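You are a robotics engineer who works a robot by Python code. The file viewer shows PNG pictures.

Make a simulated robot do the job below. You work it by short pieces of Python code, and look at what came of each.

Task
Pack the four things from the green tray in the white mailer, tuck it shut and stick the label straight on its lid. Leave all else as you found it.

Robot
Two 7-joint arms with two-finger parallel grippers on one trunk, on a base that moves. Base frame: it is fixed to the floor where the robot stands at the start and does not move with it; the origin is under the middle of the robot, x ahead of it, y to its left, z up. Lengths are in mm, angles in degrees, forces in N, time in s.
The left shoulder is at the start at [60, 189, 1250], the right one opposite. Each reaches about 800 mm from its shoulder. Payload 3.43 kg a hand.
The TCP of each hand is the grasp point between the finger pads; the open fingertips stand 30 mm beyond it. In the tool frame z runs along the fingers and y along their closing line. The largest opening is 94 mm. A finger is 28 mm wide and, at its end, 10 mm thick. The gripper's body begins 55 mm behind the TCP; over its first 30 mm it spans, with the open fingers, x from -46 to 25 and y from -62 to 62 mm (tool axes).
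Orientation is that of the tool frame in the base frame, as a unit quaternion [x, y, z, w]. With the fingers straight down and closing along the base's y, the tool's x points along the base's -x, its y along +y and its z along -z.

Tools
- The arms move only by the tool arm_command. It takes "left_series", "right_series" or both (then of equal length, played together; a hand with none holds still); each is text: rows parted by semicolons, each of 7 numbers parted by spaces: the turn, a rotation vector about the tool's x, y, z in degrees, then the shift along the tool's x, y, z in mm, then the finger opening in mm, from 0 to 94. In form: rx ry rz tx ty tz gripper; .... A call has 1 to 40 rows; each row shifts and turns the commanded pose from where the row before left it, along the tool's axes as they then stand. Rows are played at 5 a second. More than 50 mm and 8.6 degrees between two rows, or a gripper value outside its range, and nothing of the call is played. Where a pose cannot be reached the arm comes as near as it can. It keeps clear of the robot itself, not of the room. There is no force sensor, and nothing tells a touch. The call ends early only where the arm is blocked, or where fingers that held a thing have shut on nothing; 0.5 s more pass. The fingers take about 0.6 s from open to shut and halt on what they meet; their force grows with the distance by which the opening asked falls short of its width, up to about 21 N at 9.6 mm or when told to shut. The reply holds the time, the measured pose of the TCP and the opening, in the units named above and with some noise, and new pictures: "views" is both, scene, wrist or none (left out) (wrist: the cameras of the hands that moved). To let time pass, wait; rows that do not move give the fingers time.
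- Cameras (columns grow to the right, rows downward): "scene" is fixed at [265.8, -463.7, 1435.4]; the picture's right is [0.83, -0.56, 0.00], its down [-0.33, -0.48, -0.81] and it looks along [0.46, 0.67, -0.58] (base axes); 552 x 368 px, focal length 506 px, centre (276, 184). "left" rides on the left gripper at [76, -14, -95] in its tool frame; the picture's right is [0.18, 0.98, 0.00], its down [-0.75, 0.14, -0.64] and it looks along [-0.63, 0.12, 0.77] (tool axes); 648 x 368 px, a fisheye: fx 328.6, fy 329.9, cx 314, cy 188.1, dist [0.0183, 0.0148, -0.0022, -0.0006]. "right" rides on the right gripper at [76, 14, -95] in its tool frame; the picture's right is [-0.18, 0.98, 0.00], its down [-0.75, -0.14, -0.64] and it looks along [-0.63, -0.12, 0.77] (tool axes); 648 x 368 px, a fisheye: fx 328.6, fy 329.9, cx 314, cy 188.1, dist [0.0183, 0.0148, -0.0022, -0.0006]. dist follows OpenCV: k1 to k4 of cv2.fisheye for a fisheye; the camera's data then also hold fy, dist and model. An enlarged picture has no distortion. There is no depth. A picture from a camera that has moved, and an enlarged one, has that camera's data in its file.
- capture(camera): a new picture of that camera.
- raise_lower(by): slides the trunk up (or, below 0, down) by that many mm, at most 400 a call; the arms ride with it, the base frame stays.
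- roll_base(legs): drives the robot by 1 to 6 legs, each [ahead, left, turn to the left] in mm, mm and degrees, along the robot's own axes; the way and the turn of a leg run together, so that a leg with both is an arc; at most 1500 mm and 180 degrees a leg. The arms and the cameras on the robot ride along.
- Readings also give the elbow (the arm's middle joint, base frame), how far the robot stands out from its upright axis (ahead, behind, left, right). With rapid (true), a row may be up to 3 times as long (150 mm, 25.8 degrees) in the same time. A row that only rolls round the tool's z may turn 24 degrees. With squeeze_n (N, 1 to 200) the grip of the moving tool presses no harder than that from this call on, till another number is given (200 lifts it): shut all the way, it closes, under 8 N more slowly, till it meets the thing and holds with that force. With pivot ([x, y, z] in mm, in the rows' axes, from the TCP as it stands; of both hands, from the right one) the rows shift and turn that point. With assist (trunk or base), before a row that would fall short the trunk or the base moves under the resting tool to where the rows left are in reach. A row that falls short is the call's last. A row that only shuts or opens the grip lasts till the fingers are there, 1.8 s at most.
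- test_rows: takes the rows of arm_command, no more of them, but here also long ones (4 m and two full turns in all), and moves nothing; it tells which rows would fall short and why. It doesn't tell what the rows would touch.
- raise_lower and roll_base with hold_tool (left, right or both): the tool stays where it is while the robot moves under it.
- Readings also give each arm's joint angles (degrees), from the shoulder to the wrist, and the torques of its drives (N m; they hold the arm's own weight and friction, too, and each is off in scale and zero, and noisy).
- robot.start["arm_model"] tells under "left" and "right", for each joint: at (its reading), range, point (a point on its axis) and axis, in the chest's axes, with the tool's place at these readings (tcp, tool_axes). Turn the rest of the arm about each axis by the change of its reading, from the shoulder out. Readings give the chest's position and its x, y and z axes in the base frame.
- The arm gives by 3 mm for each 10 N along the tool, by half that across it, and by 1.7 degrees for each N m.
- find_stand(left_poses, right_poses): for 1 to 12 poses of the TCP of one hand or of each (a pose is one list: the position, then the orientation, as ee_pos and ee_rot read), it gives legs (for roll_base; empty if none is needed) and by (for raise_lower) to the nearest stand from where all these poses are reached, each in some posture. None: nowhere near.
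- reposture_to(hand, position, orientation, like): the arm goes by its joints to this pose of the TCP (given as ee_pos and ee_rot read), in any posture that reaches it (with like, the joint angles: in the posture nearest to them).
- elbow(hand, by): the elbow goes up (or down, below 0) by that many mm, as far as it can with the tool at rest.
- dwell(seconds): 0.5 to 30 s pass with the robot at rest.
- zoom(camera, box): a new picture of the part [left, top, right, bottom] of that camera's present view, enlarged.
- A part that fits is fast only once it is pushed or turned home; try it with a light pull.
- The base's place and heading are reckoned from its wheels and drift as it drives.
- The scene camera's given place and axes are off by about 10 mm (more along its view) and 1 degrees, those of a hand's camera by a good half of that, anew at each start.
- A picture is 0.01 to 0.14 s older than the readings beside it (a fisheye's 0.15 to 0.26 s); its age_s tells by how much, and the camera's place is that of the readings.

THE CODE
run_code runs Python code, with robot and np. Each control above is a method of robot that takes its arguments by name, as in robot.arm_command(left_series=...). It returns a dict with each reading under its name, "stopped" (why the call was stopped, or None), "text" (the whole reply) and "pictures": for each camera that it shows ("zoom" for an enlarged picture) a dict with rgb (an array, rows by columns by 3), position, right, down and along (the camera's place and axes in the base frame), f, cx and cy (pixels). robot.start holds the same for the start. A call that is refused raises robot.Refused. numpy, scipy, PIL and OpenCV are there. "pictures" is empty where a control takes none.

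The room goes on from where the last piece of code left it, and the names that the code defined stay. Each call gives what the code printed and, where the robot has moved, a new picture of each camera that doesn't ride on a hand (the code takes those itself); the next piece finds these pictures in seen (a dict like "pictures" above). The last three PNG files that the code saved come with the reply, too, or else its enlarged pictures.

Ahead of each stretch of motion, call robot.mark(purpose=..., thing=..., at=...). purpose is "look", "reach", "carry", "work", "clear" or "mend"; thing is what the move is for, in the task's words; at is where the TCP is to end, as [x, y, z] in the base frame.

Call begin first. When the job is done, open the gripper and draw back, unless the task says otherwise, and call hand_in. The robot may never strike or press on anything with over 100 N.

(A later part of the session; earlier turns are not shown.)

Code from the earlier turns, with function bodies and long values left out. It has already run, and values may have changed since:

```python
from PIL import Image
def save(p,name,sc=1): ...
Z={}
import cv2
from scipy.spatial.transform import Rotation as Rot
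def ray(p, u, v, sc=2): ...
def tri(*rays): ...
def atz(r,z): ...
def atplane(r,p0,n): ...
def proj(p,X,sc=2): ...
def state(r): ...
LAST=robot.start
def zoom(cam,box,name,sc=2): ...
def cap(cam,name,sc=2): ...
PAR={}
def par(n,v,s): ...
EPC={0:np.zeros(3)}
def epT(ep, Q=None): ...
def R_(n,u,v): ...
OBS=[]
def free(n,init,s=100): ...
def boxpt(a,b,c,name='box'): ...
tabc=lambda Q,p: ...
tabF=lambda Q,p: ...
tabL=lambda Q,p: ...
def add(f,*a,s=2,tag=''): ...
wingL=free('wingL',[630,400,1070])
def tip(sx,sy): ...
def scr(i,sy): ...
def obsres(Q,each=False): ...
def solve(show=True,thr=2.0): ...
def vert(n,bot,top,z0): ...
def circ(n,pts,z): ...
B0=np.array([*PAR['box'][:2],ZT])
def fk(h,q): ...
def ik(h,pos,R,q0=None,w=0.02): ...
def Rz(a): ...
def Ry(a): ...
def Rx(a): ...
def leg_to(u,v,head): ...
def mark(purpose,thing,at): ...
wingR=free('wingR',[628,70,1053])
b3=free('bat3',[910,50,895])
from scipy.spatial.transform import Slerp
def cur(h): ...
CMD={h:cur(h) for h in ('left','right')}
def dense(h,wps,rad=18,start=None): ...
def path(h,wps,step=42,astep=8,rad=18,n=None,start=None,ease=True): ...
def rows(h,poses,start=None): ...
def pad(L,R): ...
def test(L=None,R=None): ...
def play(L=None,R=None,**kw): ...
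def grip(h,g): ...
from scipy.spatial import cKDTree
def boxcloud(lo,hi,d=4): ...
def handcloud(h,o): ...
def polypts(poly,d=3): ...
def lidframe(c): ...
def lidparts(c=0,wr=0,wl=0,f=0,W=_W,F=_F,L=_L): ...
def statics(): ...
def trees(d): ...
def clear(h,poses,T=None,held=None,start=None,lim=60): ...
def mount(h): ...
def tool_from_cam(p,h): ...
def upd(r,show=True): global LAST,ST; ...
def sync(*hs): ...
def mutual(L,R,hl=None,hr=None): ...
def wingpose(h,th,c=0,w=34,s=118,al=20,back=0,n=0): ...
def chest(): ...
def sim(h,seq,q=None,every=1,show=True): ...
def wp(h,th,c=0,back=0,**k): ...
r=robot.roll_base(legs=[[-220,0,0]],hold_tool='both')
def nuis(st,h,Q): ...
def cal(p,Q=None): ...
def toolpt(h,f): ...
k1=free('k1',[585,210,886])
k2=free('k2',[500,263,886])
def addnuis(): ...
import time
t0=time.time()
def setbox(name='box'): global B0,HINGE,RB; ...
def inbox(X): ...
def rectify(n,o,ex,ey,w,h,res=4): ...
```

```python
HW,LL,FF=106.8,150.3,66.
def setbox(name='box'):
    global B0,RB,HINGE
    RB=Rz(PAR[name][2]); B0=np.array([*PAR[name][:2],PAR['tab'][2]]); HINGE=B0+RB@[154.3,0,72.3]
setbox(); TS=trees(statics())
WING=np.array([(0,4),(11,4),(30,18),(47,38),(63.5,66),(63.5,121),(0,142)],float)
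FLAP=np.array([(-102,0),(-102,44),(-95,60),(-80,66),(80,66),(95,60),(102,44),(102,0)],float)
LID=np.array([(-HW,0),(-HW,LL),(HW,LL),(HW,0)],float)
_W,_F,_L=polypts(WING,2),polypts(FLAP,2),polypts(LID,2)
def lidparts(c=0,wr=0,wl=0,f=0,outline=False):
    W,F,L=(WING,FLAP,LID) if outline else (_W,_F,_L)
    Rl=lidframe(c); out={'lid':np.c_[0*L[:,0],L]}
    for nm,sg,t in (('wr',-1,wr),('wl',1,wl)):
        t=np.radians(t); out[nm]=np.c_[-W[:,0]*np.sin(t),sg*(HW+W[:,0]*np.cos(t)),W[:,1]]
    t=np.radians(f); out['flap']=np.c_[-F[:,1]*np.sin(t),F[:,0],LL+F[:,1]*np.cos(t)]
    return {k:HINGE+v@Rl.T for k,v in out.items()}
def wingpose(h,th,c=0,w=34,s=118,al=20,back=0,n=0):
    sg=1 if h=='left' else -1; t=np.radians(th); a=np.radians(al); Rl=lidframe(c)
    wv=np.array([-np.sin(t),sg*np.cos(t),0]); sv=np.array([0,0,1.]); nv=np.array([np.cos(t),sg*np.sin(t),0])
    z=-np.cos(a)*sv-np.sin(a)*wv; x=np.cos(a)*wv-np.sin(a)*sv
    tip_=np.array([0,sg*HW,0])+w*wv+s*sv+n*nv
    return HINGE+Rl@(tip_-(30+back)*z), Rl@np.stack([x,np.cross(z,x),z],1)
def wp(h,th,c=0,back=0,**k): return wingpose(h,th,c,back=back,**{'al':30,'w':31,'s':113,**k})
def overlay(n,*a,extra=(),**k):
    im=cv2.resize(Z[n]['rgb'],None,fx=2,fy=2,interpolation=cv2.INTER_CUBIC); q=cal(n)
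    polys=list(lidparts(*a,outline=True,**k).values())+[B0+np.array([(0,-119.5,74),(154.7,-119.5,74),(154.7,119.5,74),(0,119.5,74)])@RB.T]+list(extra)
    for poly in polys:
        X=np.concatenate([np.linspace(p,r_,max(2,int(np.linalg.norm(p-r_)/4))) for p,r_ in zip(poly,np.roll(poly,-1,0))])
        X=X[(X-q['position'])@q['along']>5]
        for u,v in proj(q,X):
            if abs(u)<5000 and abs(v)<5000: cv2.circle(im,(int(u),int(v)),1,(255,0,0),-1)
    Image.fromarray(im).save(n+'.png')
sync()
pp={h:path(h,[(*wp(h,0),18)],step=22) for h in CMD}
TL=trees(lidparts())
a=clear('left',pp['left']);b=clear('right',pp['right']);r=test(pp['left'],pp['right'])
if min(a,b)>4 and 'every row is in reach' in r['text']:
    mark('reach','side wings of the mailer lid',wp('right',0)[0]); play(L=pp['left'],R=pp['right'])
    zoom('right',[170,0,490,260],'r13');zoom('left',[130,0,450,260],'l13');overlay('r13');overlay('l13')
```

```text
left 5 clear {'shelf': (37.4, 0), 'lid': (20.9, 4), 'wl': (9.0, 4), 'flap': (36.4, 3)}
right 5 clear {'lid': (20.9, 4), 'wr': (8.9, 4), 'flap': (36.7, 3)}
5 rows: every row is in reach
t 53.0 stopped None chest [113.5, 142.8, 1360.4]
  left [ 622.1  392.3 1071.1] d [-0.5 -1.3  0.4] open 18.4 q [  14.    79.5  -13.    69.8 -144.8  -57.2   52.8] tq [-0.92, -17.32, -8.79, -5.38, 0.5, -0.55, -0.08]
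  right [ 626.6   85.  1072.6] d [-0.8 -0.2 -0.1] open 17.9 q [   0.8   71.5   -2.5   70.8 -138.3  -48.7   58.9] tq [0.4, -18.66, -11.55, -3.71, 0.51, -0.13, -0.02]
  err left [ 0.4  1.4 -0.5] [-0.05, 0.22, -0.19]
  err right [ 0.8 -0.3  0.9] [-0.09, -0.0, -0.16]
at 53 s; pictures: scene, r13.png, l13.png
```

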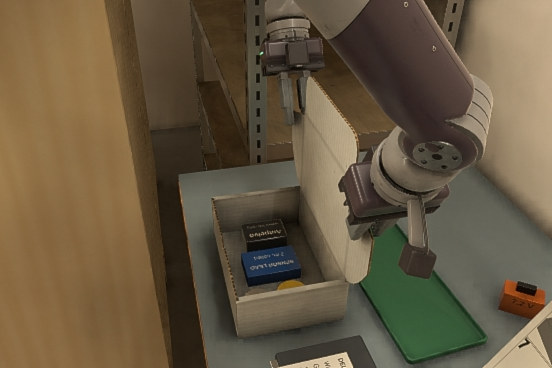

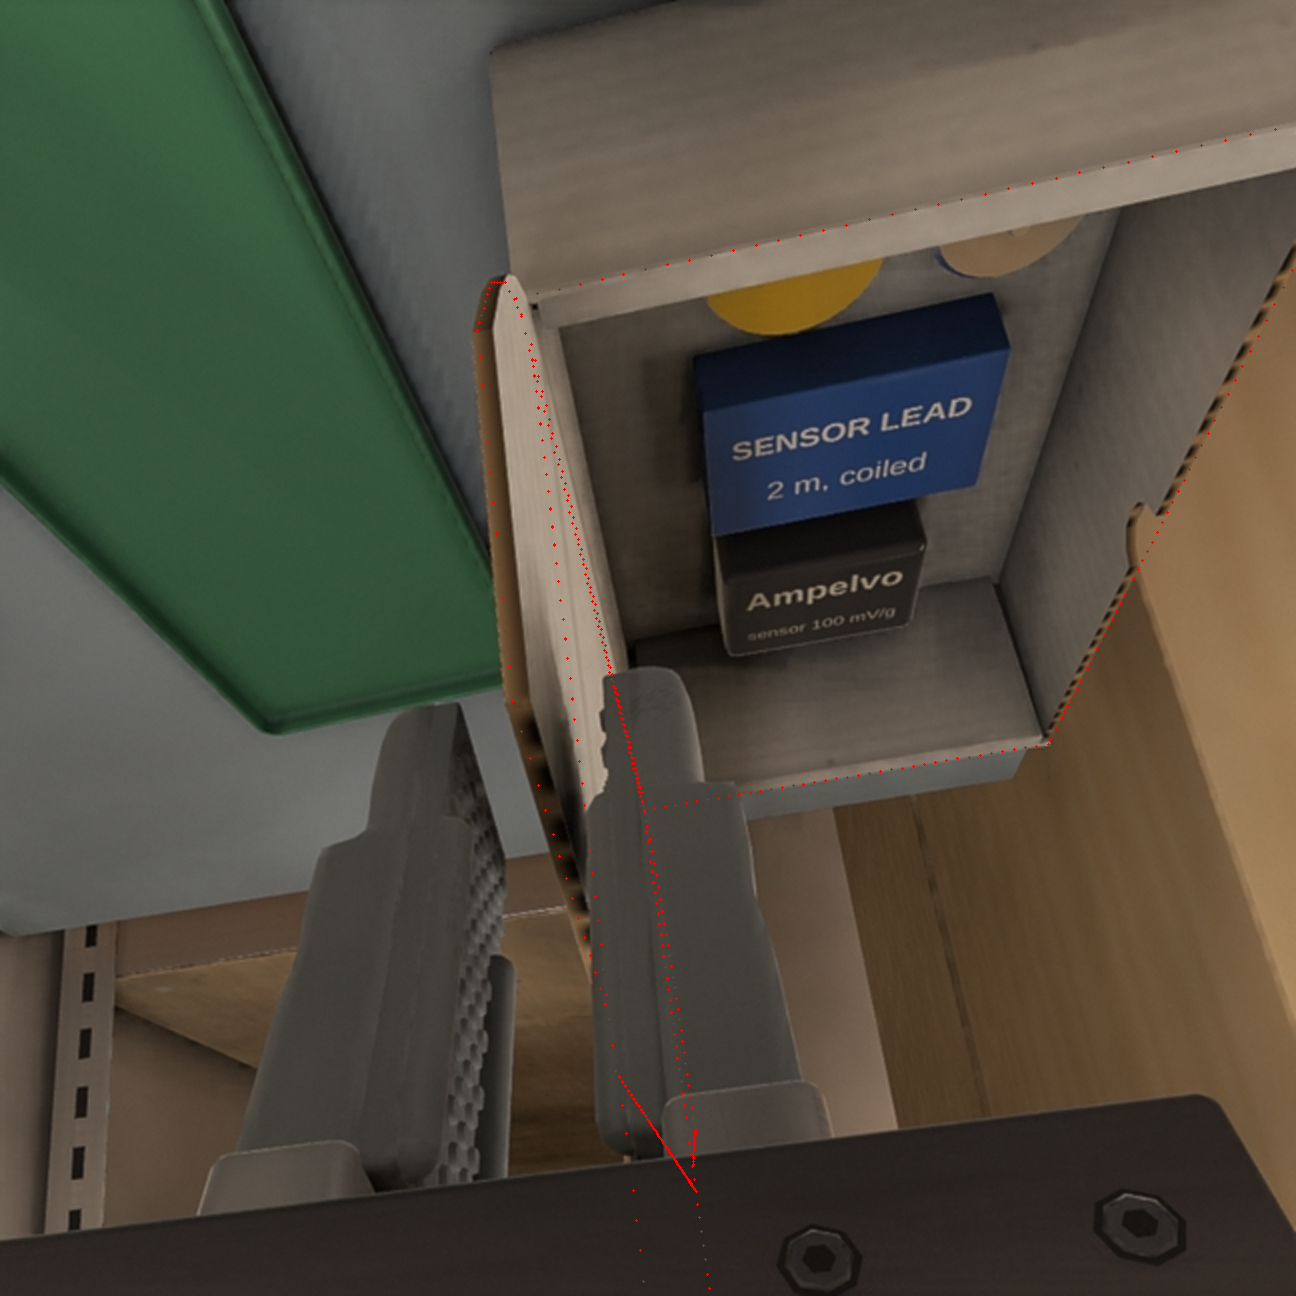

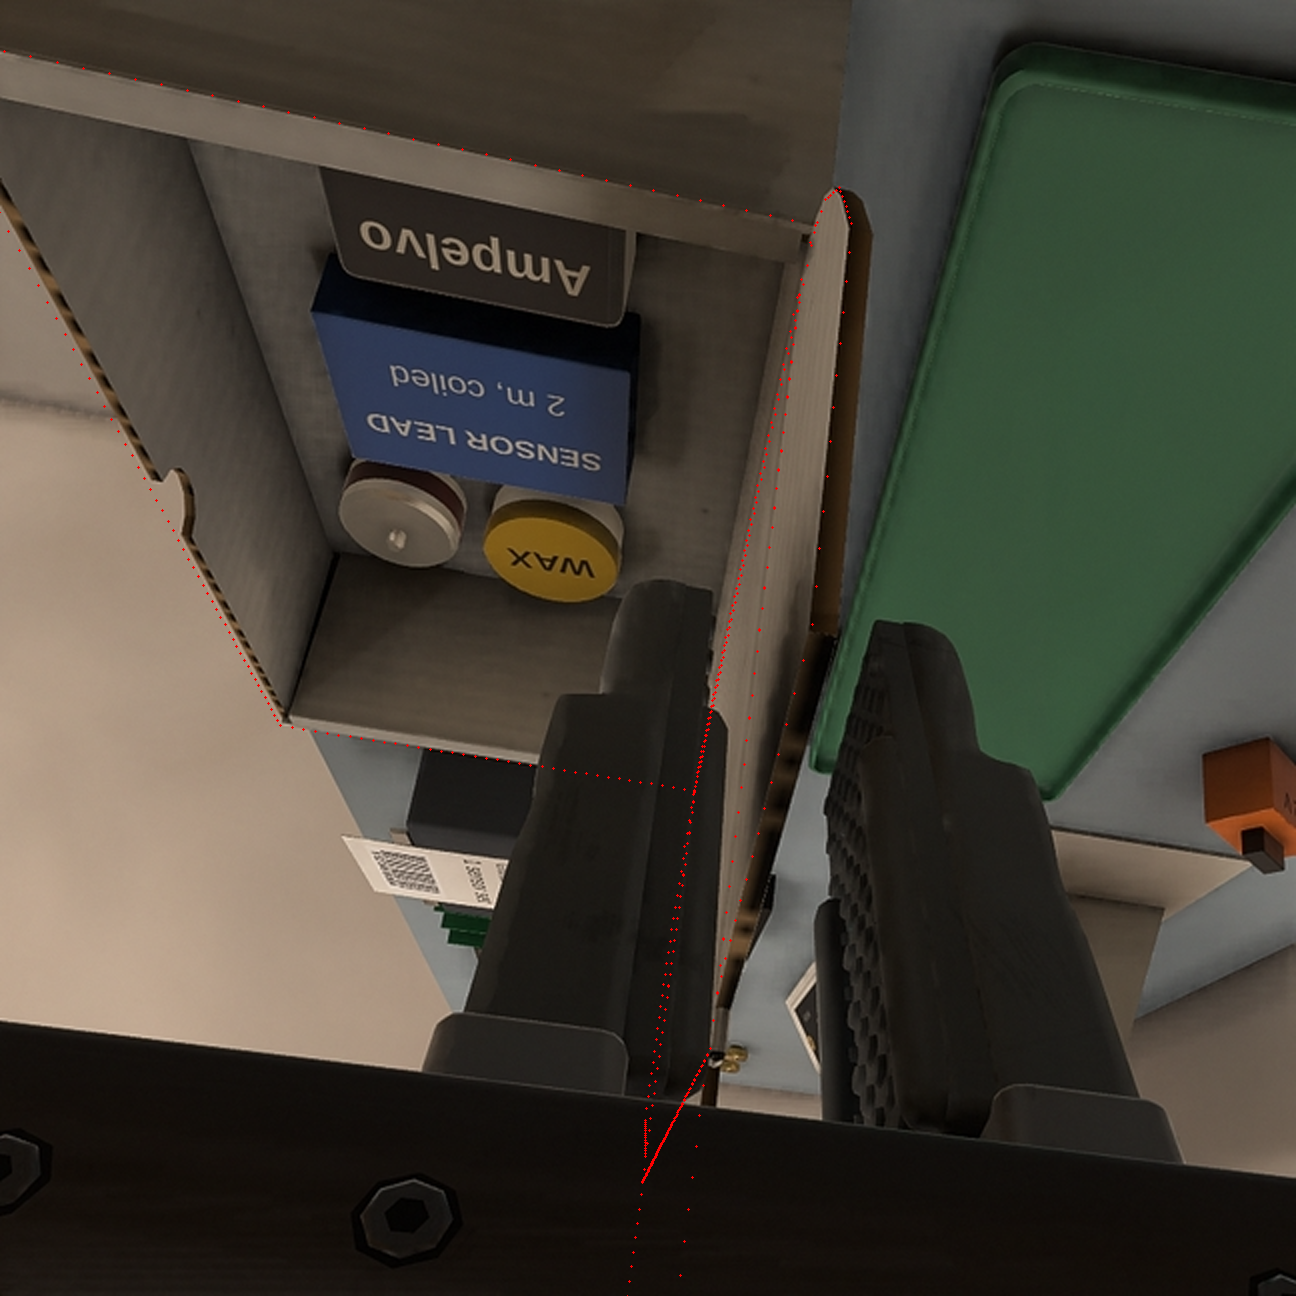

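```python
def ramp(a,b,n):
    k=np.arange(n); s=np.cumsum(np.minimum(1,np.minimum((k+1)/2.5,(n-k)/3.))); return a+(b-a)*s/s[-1]
pp={h:[(*wp(h,t),0) for t in ramp(0,97,18)] for h in CMD}
full={h:pp[h]+[(*wp(h,97,c),0) for c in ramp(0,52,14)] for h in CMD}
r=test(full['left'],full['right'])
if 'every row is in reach' in r['text']:
    play(L=grip('left',0),R=grip('right',0),squeeze_n=8)
    mark('work','side wings of the mailer lid',wp('right',97)[0]); play(L=pp['left'],R=pp['right'])
    zoom('right',[120,0,540,280],'r14');zoom('left',[100,0,520,280],'l14');zoom('scene',[150,40,420,350],'s14')
    for n in ('r14','l14','s14'): overlay(n,0,97,97)
```

```text
32 rows: every row is in reach
t 54.2 stopped None chest [113.3, 143.0, 1360.4]
  left [ 620.4  391.6 1071.4] d [-1.9 -1.4  0.8] open 2.2 q [  14.    79.4  -12.9   69.9 -144.5  -57.1   52.6] tq [-0.83, -17.18, -9.14, -5.39, 0.25, -0.64, -0.06]
  right [ 625.7   86.1 1072.3] d [-1.6  1.1 -0.4] open 1.8 q [   0.7   71.7   -2.6   70.4 -138.6  -49.    59.1] tq [1.12, -17.93, -12.2, -4.17, 0.32, -0.14, 0.06]
  err left [-1.3  0.7 -0.2] [-0.18, 0.06, -0.16]
  err right [-0.   0.8  0.7] [-0.07, 0.13, 0.04]
t 58.2 stopped None chest [113.0, 143.5, 1361.3]
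  left [ 575.7  338.8 1070.6] d [ 0.8 -1.4 -0.8] open 2.2 q [ -6.2  49.8  12.4 106.4  20.3 -19.3  -8.3] tq [0.48, -13.61, -7.48, -3.47, 0.13, -0.64, 0.05]
  right [ 581.1  135.4 1073.2] d [-1.  -1.3 -0.2] open 2.3 q [-23.6  46.8  22.2  91.7  64.2 -16.5 -36.3] tq [1.47, -15.32, -11.09, -3.39, 0.13, -0.47, 0.15]
  err left [-1.   0.1 -1.1] [0.15, -0.06, -0.53]
  err right [ 1.7 -0.9  1.5] [-0.08, -0.1, 0.19]
at 58 s; pictures: scene, r14.png, l14.png, s14.png
```

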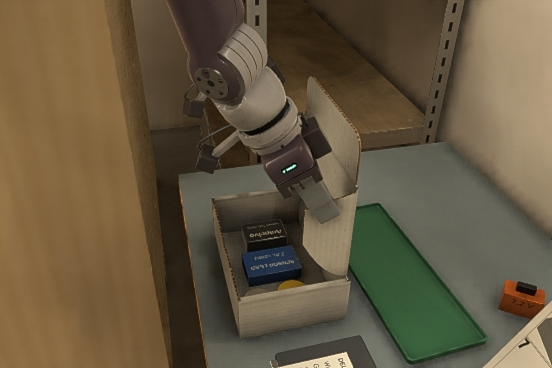

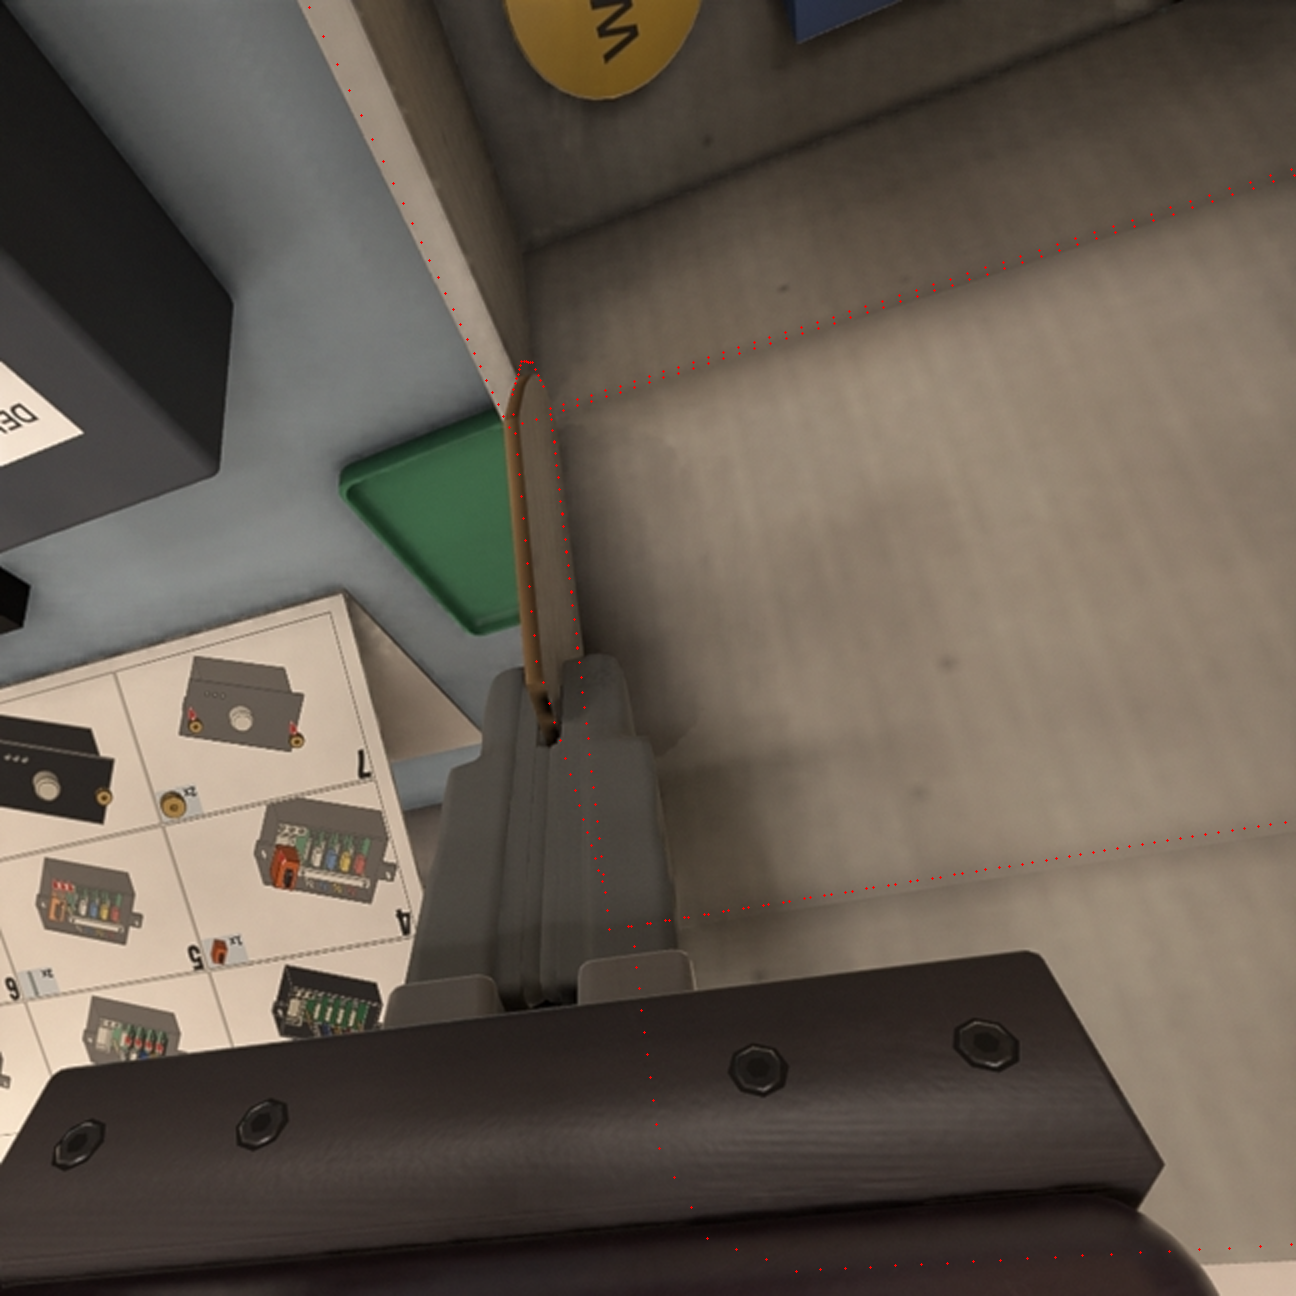

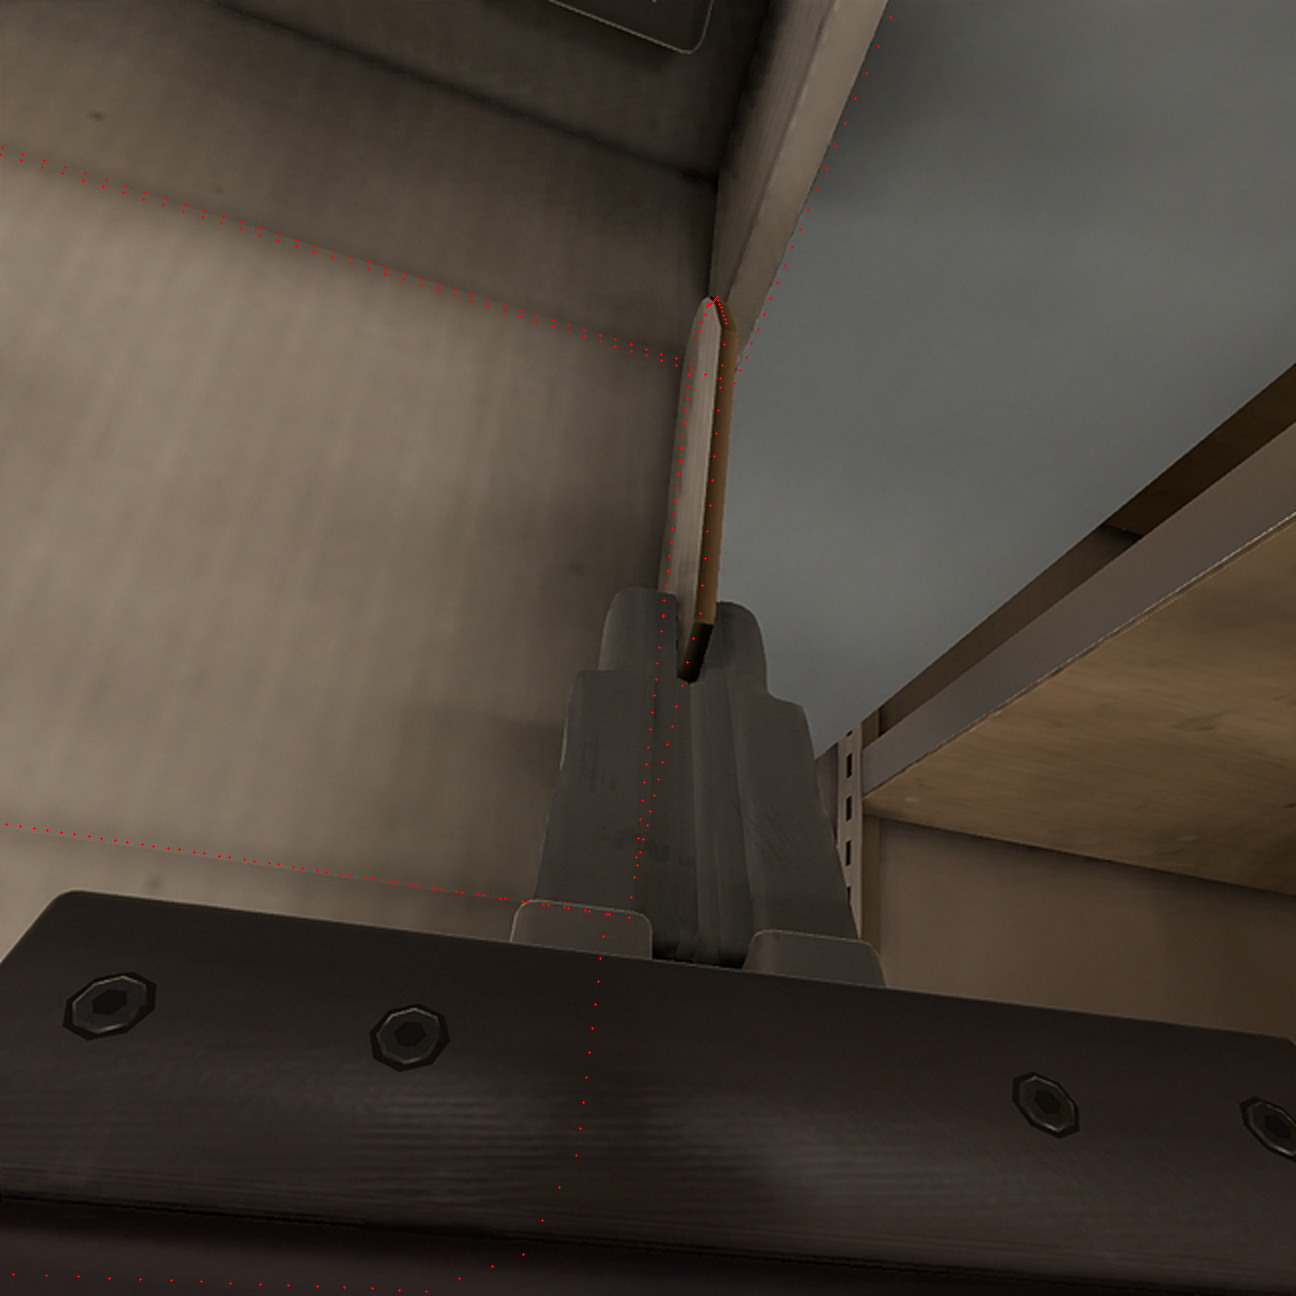

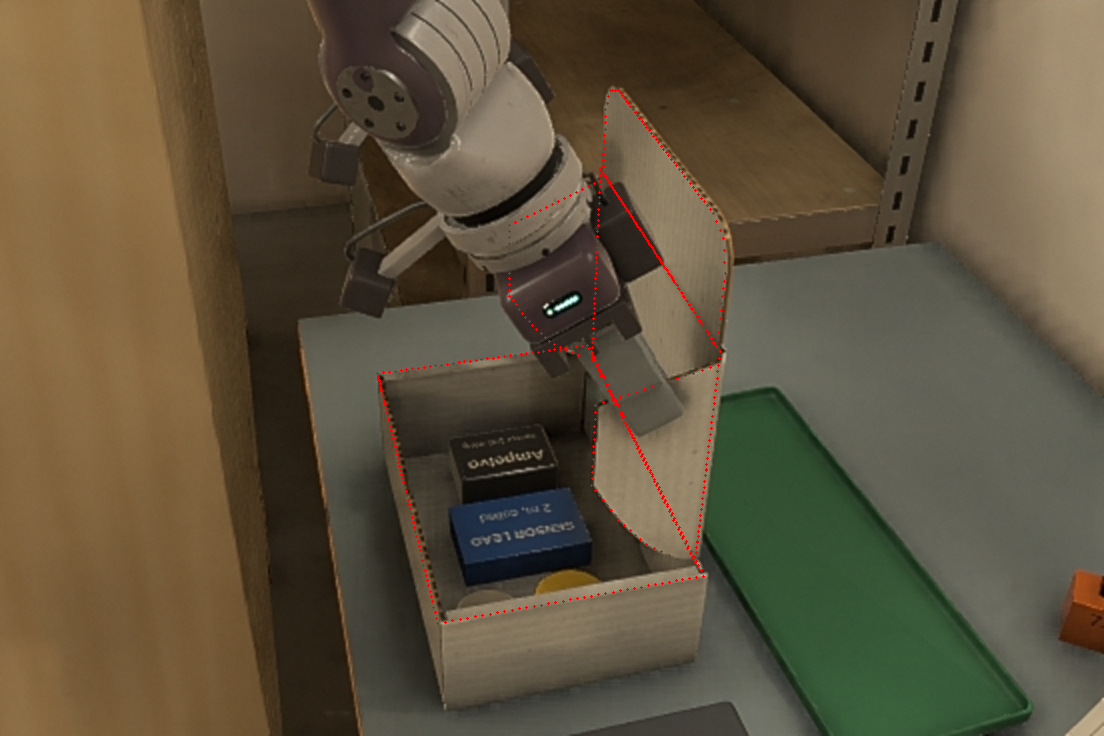

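```python
pp={h:[(*wp(h,97,c),0) for c in ramp(0,52,14)] for h in CMD}
r=test(pp['left'],pp['right'])
if 'every row is in reach' in r['text']:
    mark('work','mailer lid',wp('right',97,52)[0]); play(L=pp['left'],R=pp['right'])
    print(LAST['left_elbow'],LAST['right_elbow'])
    zoom('right',[120,0,540,280],'r15');zoom('left',[100,0,520,280],'l15');zoom('scene',[130,120,400,360],'s15')
    for n in ('r15','l15','s15'): overlay(n,52,97,97)
```

```text
14 rows: every row is in reach
t 61.3 stopped None chest [110.7, 143.8, 1360.8]
  left [483.6 337.2 982.3] d [-0.2 -2.2  0. ] open 2.4 q [ -12.9   83.4   39.3   85.3   17.1 -109.4   13.2] tq [-0.19, -10.75, -1.61, 0.1, 0.29, -1.05, 0.1]
  right [487.8 135.  982.8] d [-0.8 -0.3 -2.9] open 2.3 q [-42.6  71.9  57.   61.9  45.7 -89.8  13.4] tq [0.32, -12.06, -4.38, -1.03, 0.32, -0.4, 0.15]
  err left [-1.2 -0.3  0.1] [0.38, -0.51, -0.23]
  err right [ 0.4 -0.1  0.5] [0.02, -0.39, -0.13]
[458.3, 154.5, 1265.9] [333.2, 40.8, 1286.3]
at 61 s; pictures: scene, r15.png, l15.png, s15.png
```

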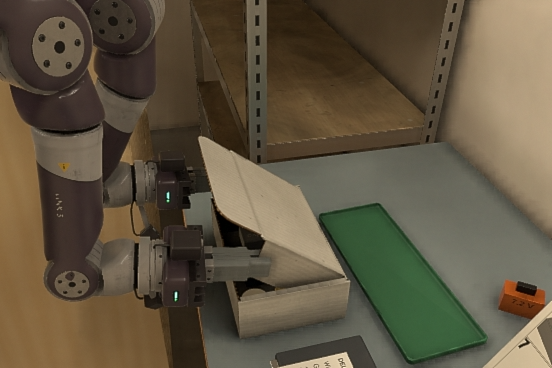

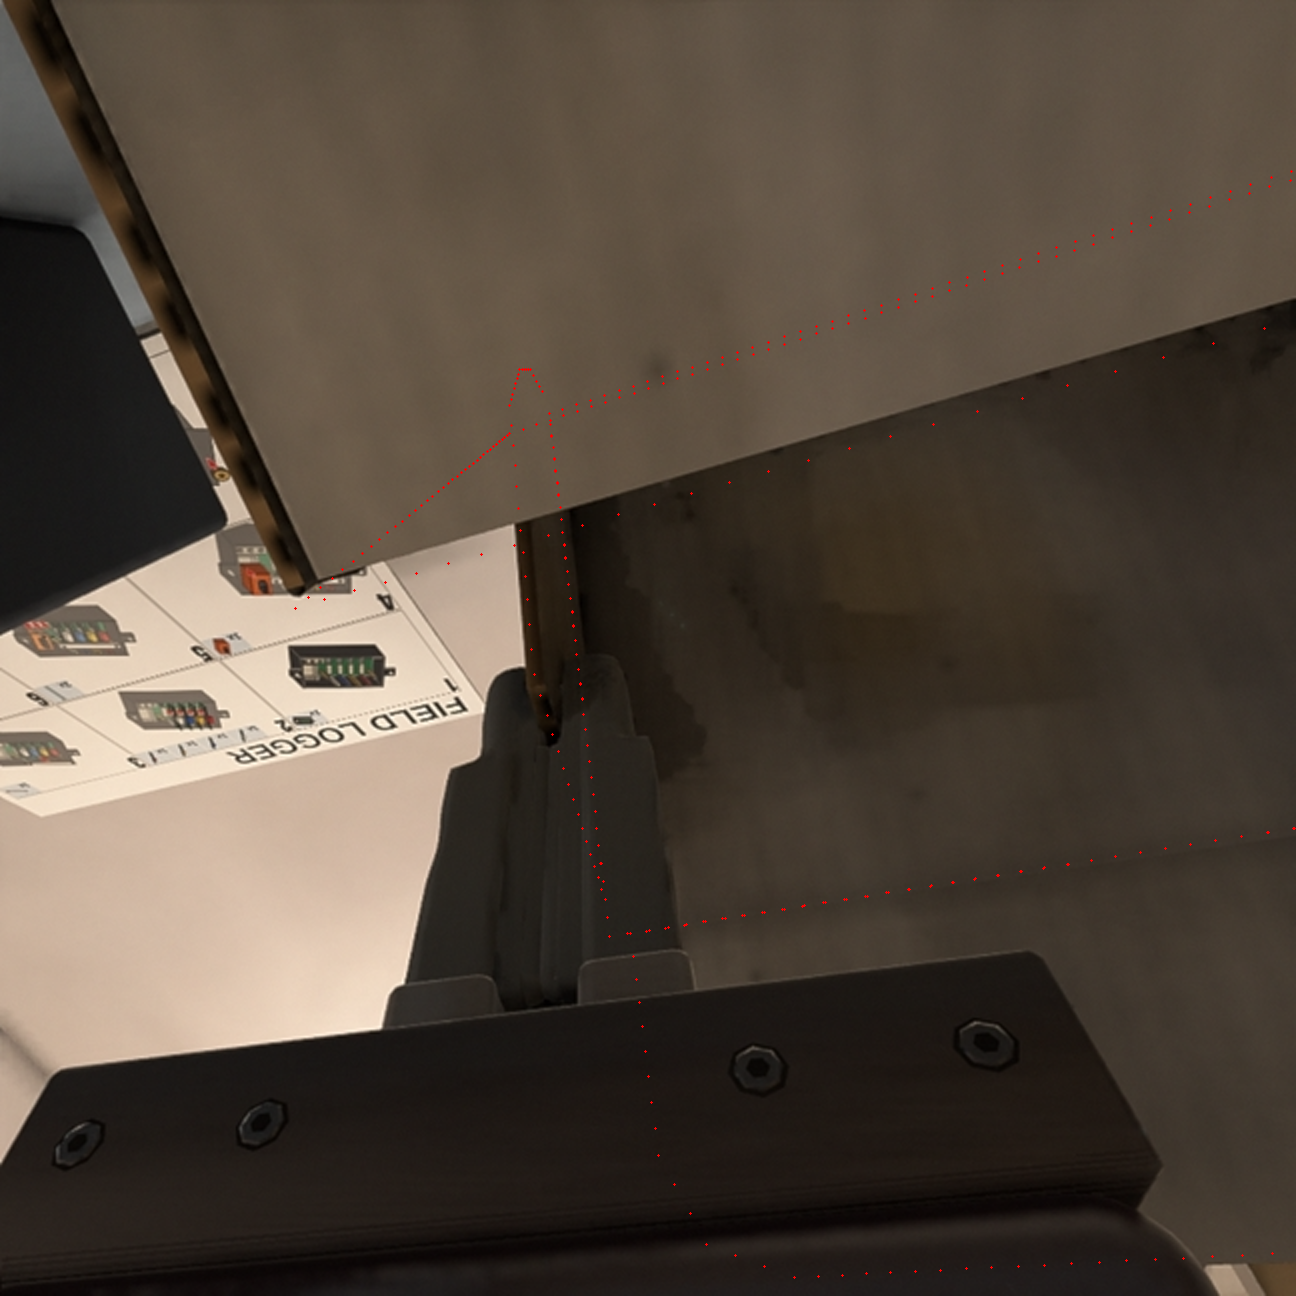

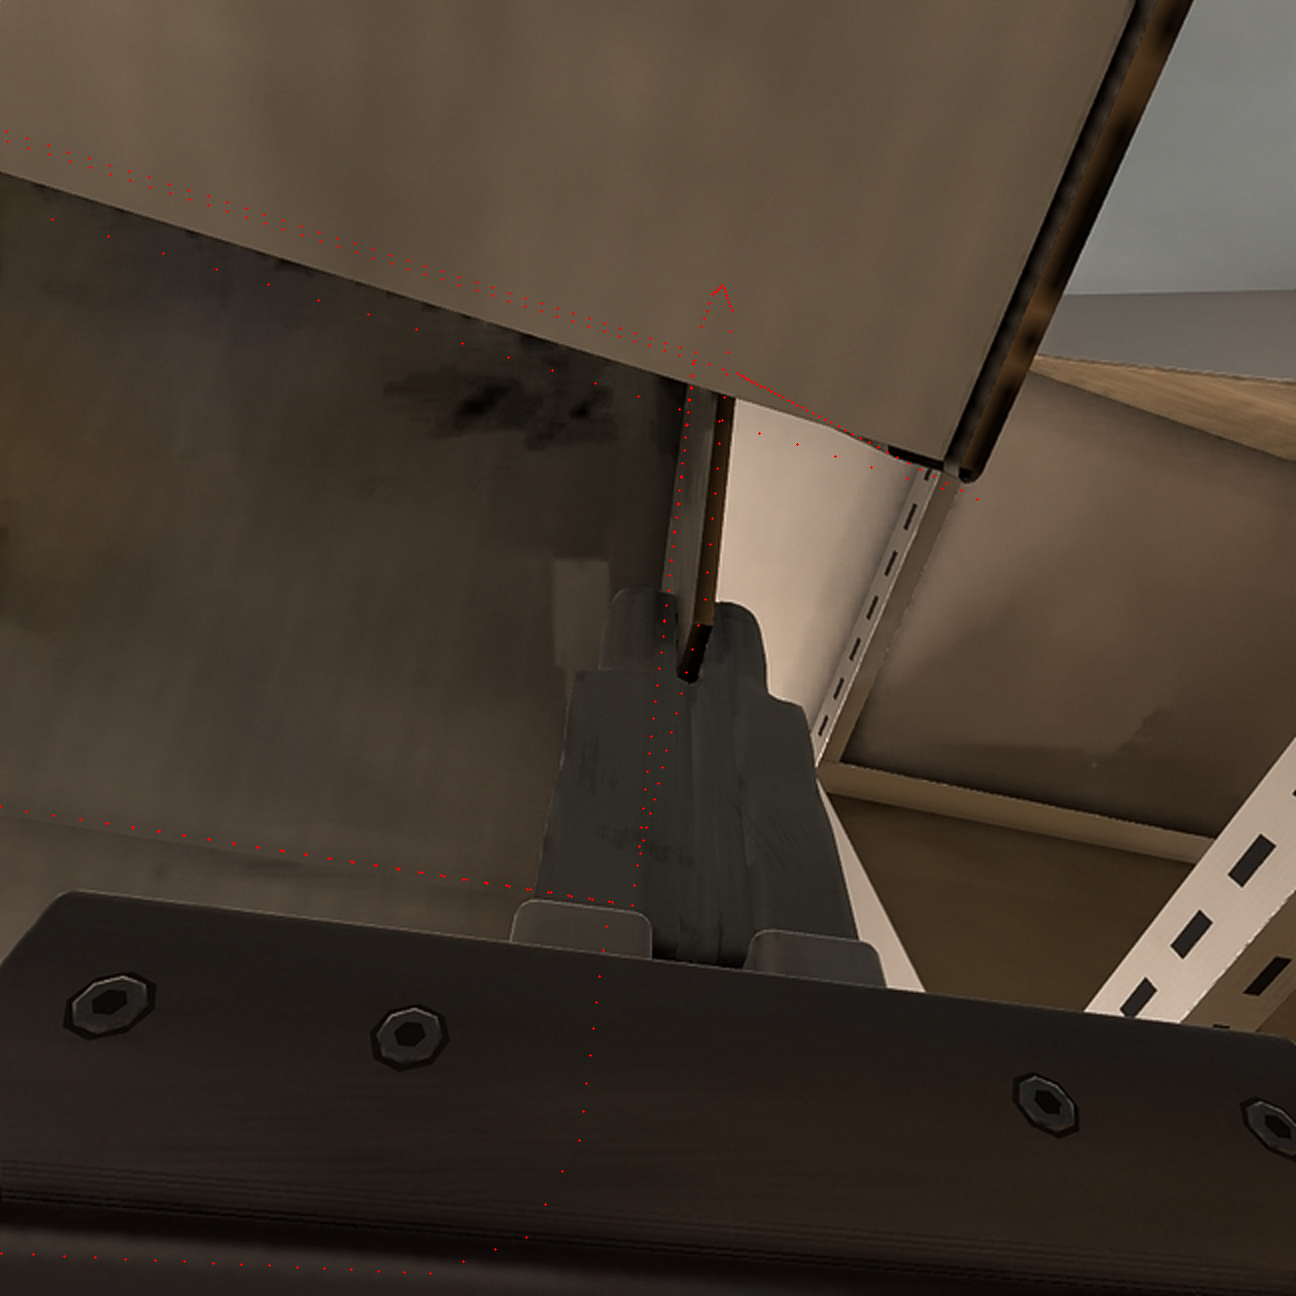

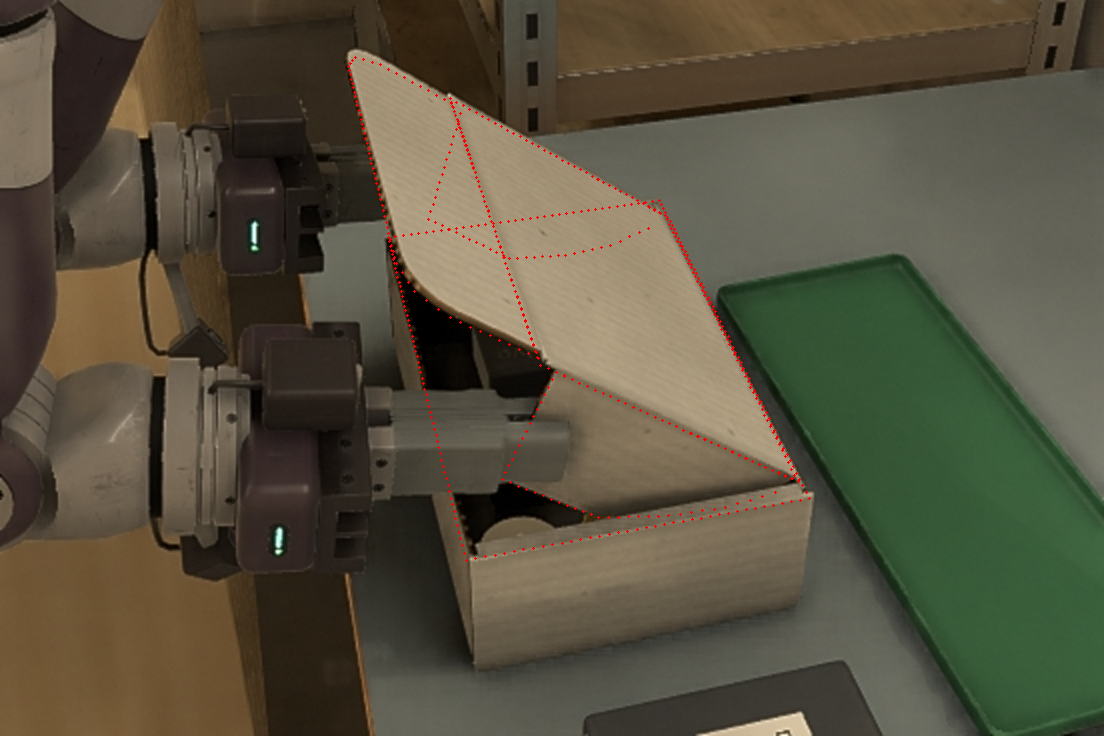

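```python
def flappose(c,th,d=40,lat=-87,be=8,back=0):
    Rl=lidframe(c); t=np.radians(th); b=np.radians(be)
    fv=Rl@[-np.sin(t),0,np.cos(t)]; y=Rl[:,1]
    z=np.cos(b)*y+np.sin(b)*fv; x=-np.cos(b)*fv+np.sin(b)*y
    tip_=HINGE+Rl@[0,lat,LL]+d*fv
    return tip_-(30+back)*z,np.stack([x,np.cross(z,x),z],1)
def sl(Ra,Rb,s): return Slerp([0,1],Rot.from_matrix([Ra,Rb]))(s).as_matrix()
print('rack tab',tri(R_('r_l',920,530),R_('R1',243,48)),tri(R_('r_l',633,510),R_('R1',127,105)))
TS['label']=cKDTree(boxcloud((470,-68,933),(587,13,935)))
C0=51.6
TL=trees(lidparts(C0,92,97,0))
p0,R0=wp('right',97,52,back=36); p1,R1=flappose(C0,0,back=40); p2,_=flappose(C0,0)
print(p0,p1,p2)
pr=path('right',[(p0+[0,-3,0],R0,22),((445,80,992),sl(R0,R1,.2),22),((455,60,1040),sl(R0,R1,.7),24),(p1,R1,24),(p2,R1,24)],rad=12)
pr=[(p,R,max(g,22)) for p,R,g in pr]
clear('right',pr)
fold=[(*flappose(C0,t),0) for t in ramp(0,92,14)]
for t in (0,30,60,80,92,97):
    x=[(*flappose(C0,t),2.3)]; clear('right',x,{**TS,**trees({k:v for k,v in lidparts(C0,87,87,t).items() if k!='flap'})},start=x[0][:2])
test(R=pr+fold)
cp,cR=chest(); q=sim('right',[(p,R,cp,cR,'%d'%i if i%4==0 else '') for i,(p,R,g) in enumerate(pr+fold)])
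```

```text
rack tab (array([ 534.5, -157.4,  905.1]), array([1.9, 1.9])) (array([ 537.1, -263.7,  909.4]), array([0.2, 0.2]))
[451.8 136.8 987.4] [ 484.3   79.9 1044.8] [ 479.4  119.5 1048.3]
right 18 clear {'walls': (28.1, 0), 'disp': (0.5, 12), 'table': (36.4, 9), 'rack': (4.9, 14), 'label': (0.4, 13), 'lid': (21.1, 0), 'wr': (7.2, 0), 'flap': (12.0, 17)}
right 1 clear {'disp': (15.0, 0), 'rack': (25.7, 0), 'label': (14.9, 0), 'lid': (22.9, 0), 'wr': (31.1, 0)}
right 1 clear {'disp': (41.1, 0), 'rack': (23.9, 0), 'label': (41.5, 0), 'lid': (22.9, 0), 'wr': (26.9, 0)}
right 1 clear {'walls': (57.3, 0), 'disp': (29.2, 0), 'rack': (22.2, 0), 'label': (27.7, 0), 'lid': (22.9, 0), 'wr': (14.2, 0)}
right 1 clear {'walls': (45.1, 0), 'disp': (20.8, 0), 'rack': (21.4, 0), 'label': (23.2, 0), 'lid': (22.9, 0), 'wr': (4.8, 0)}
right 1 clear {'walls': (40.5, 0), 'disp': (18.7, 0), 'rack': (21.2, 0), 'label': (18.7, 0), 'lid': (22.3, 0), 'wr': (2.0, 0)}
right 1 clear {'walls': (39.2, 0), 'disp': (14.6, 0), 'rack': (21.2, 0), 'label': (17.0, 0), 'lid': (20.7, 0), 'wr': (1.6, 0)}
32 rows: every row is in reach
   right 0 [-44.9  71.3  58.3  63.   47.7 -90.4  15. ] 0.0 elbow [ 287.   162.1 1284.9]
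   right 4 [ -11.8   76.3   71.6   53.    -7.2 -115.    -7.1] 0.3 elbow [ 316.1   28.4 1246.7]
   right 8 [  17.3   75.6   69.9   43.   -64.7 -105.9  -28.4] 0.1 elbow [ 318.2  -78.2 1251.1]
   right 12 [  20.9   76.6   60.4   32.9  -92.7 -102.3  -28.5] 0.0 elbow [ 334.8  -98.8 1259.1]
   right 16 [  12.    80.4   50.    24.4 -104.5 -102.2  -27.4] 0.0 elbow [ 362.1  -66.7 1259.2]
   right 20 [  10.3   79.5   53.7   21.  -104.8 -100.3  -43.5] 0.0 elbow [ 356.6  -58.2 1257. ]
   right 24 [  10.3   80.9   57.5   12.7 -106.6  -97.7  -70.8] 0.0 elbow [ 344.8  -56.3 1245.2]
   right 28 [  10.3   83.7   60.     3.8 -106.6  -94.6  -97.2] 0.0 elbow [ 332.7  -54.1 1231. ]
at 61 s; pictures: scene
```

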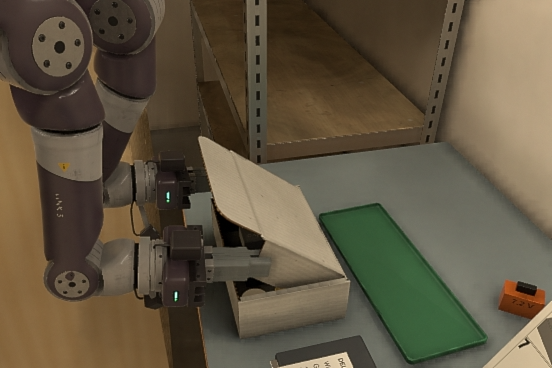

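```python
TS['rack']=cKDTree(boxcloud((470,-300,860),(590,-130,915),6))
def fp(c,t,back=0): return flappose(c,t,d=42,lat=-88,be=6,back=back)
p0,R0=wp('right',97,52,back=36); p1,R1=fp(C0,0,back=38); p2,_=fp(C0,0)
R1r=Rz(-90)@R1
def Rt(yaw,s): return Rz(yaw)@sl(R0,R1r,s)
pr=path('right',[(p0+[0,-3,0],Rt(3,0.05),22),((446,80,1000),Rt(22,.45),22),((452,66,1052),Rt(55,1),24),(p1+[0,0,3],R1,24),(p2,R1,24)],rad=11)
pr=[(p,R,max(g,22)) for p,R,g in pr]
a=clear('right',pr,TS);b=clear('right',pr,TL)
fold=[(*fp(C0,t),0) for t in ramp(0,88,14)]
for t in (0,60,80,88):
    x=[(*fp(C0,t),2.3)]; clear('right',x,{**TS,**trees({k:v for k,v in lidparts(C0,87,87,t).items() if k!='flap'})},start=x[0][:2])
r=test(R=pr+fold)
if a>12 and b>4 and 'every row is in reach' in r['text']:
    mark('reach','tuck flap of the mailer',p2); play(R=grip('right',22)+pr)
    print(LAST['left_elbow'],LAST['right_elbow'])
    zoom('right',[120,0,540,280],'r16');zoom('left',[100,0,520,280],'l16');zoom('scene',[130,120,400,360],'s16')
    for n in ('r16','l16','s16'): overlay(n,C0,87,97)
```

```text
right 18 clear {'walls': (28.7, 0), 'disp': (19.4, 17), 'table': (54.2, 7), 'label': (15.0, 11)}
right 18 clear {'lid': (21.7, 0), 'wr': (7.1, 0), 'flap': (11.2, 16)}
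right 1 clear {'disp': (19.4, 0), 'label': (19.5, 0), 'lid': (25.8, 0), 'wr': (34.1, 0)}
right 1 clear {'walls': (56.5, 0), 'disp': (29.2, 0), 'label': (25.2, 0), 'lid': (25.8, 0), 'wr': (16.5, 0)}
right 1 clear {'walls': (43.2, 0), 'disp': (16.9, 0), 'label': (18.7, 0), 'lid': (25.8, 0), 'wr': (6.6, 0)}
right 1 clear {'walls': (39.6, 0), 'disp': (16.4, 0), 'label': (15.3, 0), 'lid': (25.8, 0), 'wr': (3.7, 0)}
32 rows: every row is in reach
t 65.8 stopped None chest [111.8, 142.1, 1363.8]
  left [483.7 337.5 982.6] d [ 0.3 -1.6 -0. ] open 2.1 q [ -12.9   84.2   38.5   85.5   17.2 -109.3   13.3] tq [-0.36, -9.88, -1.66, 0.08, -0.14, -0.78, 0.05]
  right [ 478.6  118.7 1051.6] d [ 1.6 -0.2  0. ] open 24.3 q [  10.8   76.4   50.    33.2 -103.1  -99.1  -31.8] tq [0.64, -15.14, -7.04, -2.4, 0.51, -0.78, -0.03]
  err right [1.6 0.3 1.5] [0.29, 0.17, -0.21]
[456.7, 152.7, 1263.5] [327.6, -189.5, 1280.7]
at 66 s; pictures: scene, r16.png, l16.png, s16.png
```

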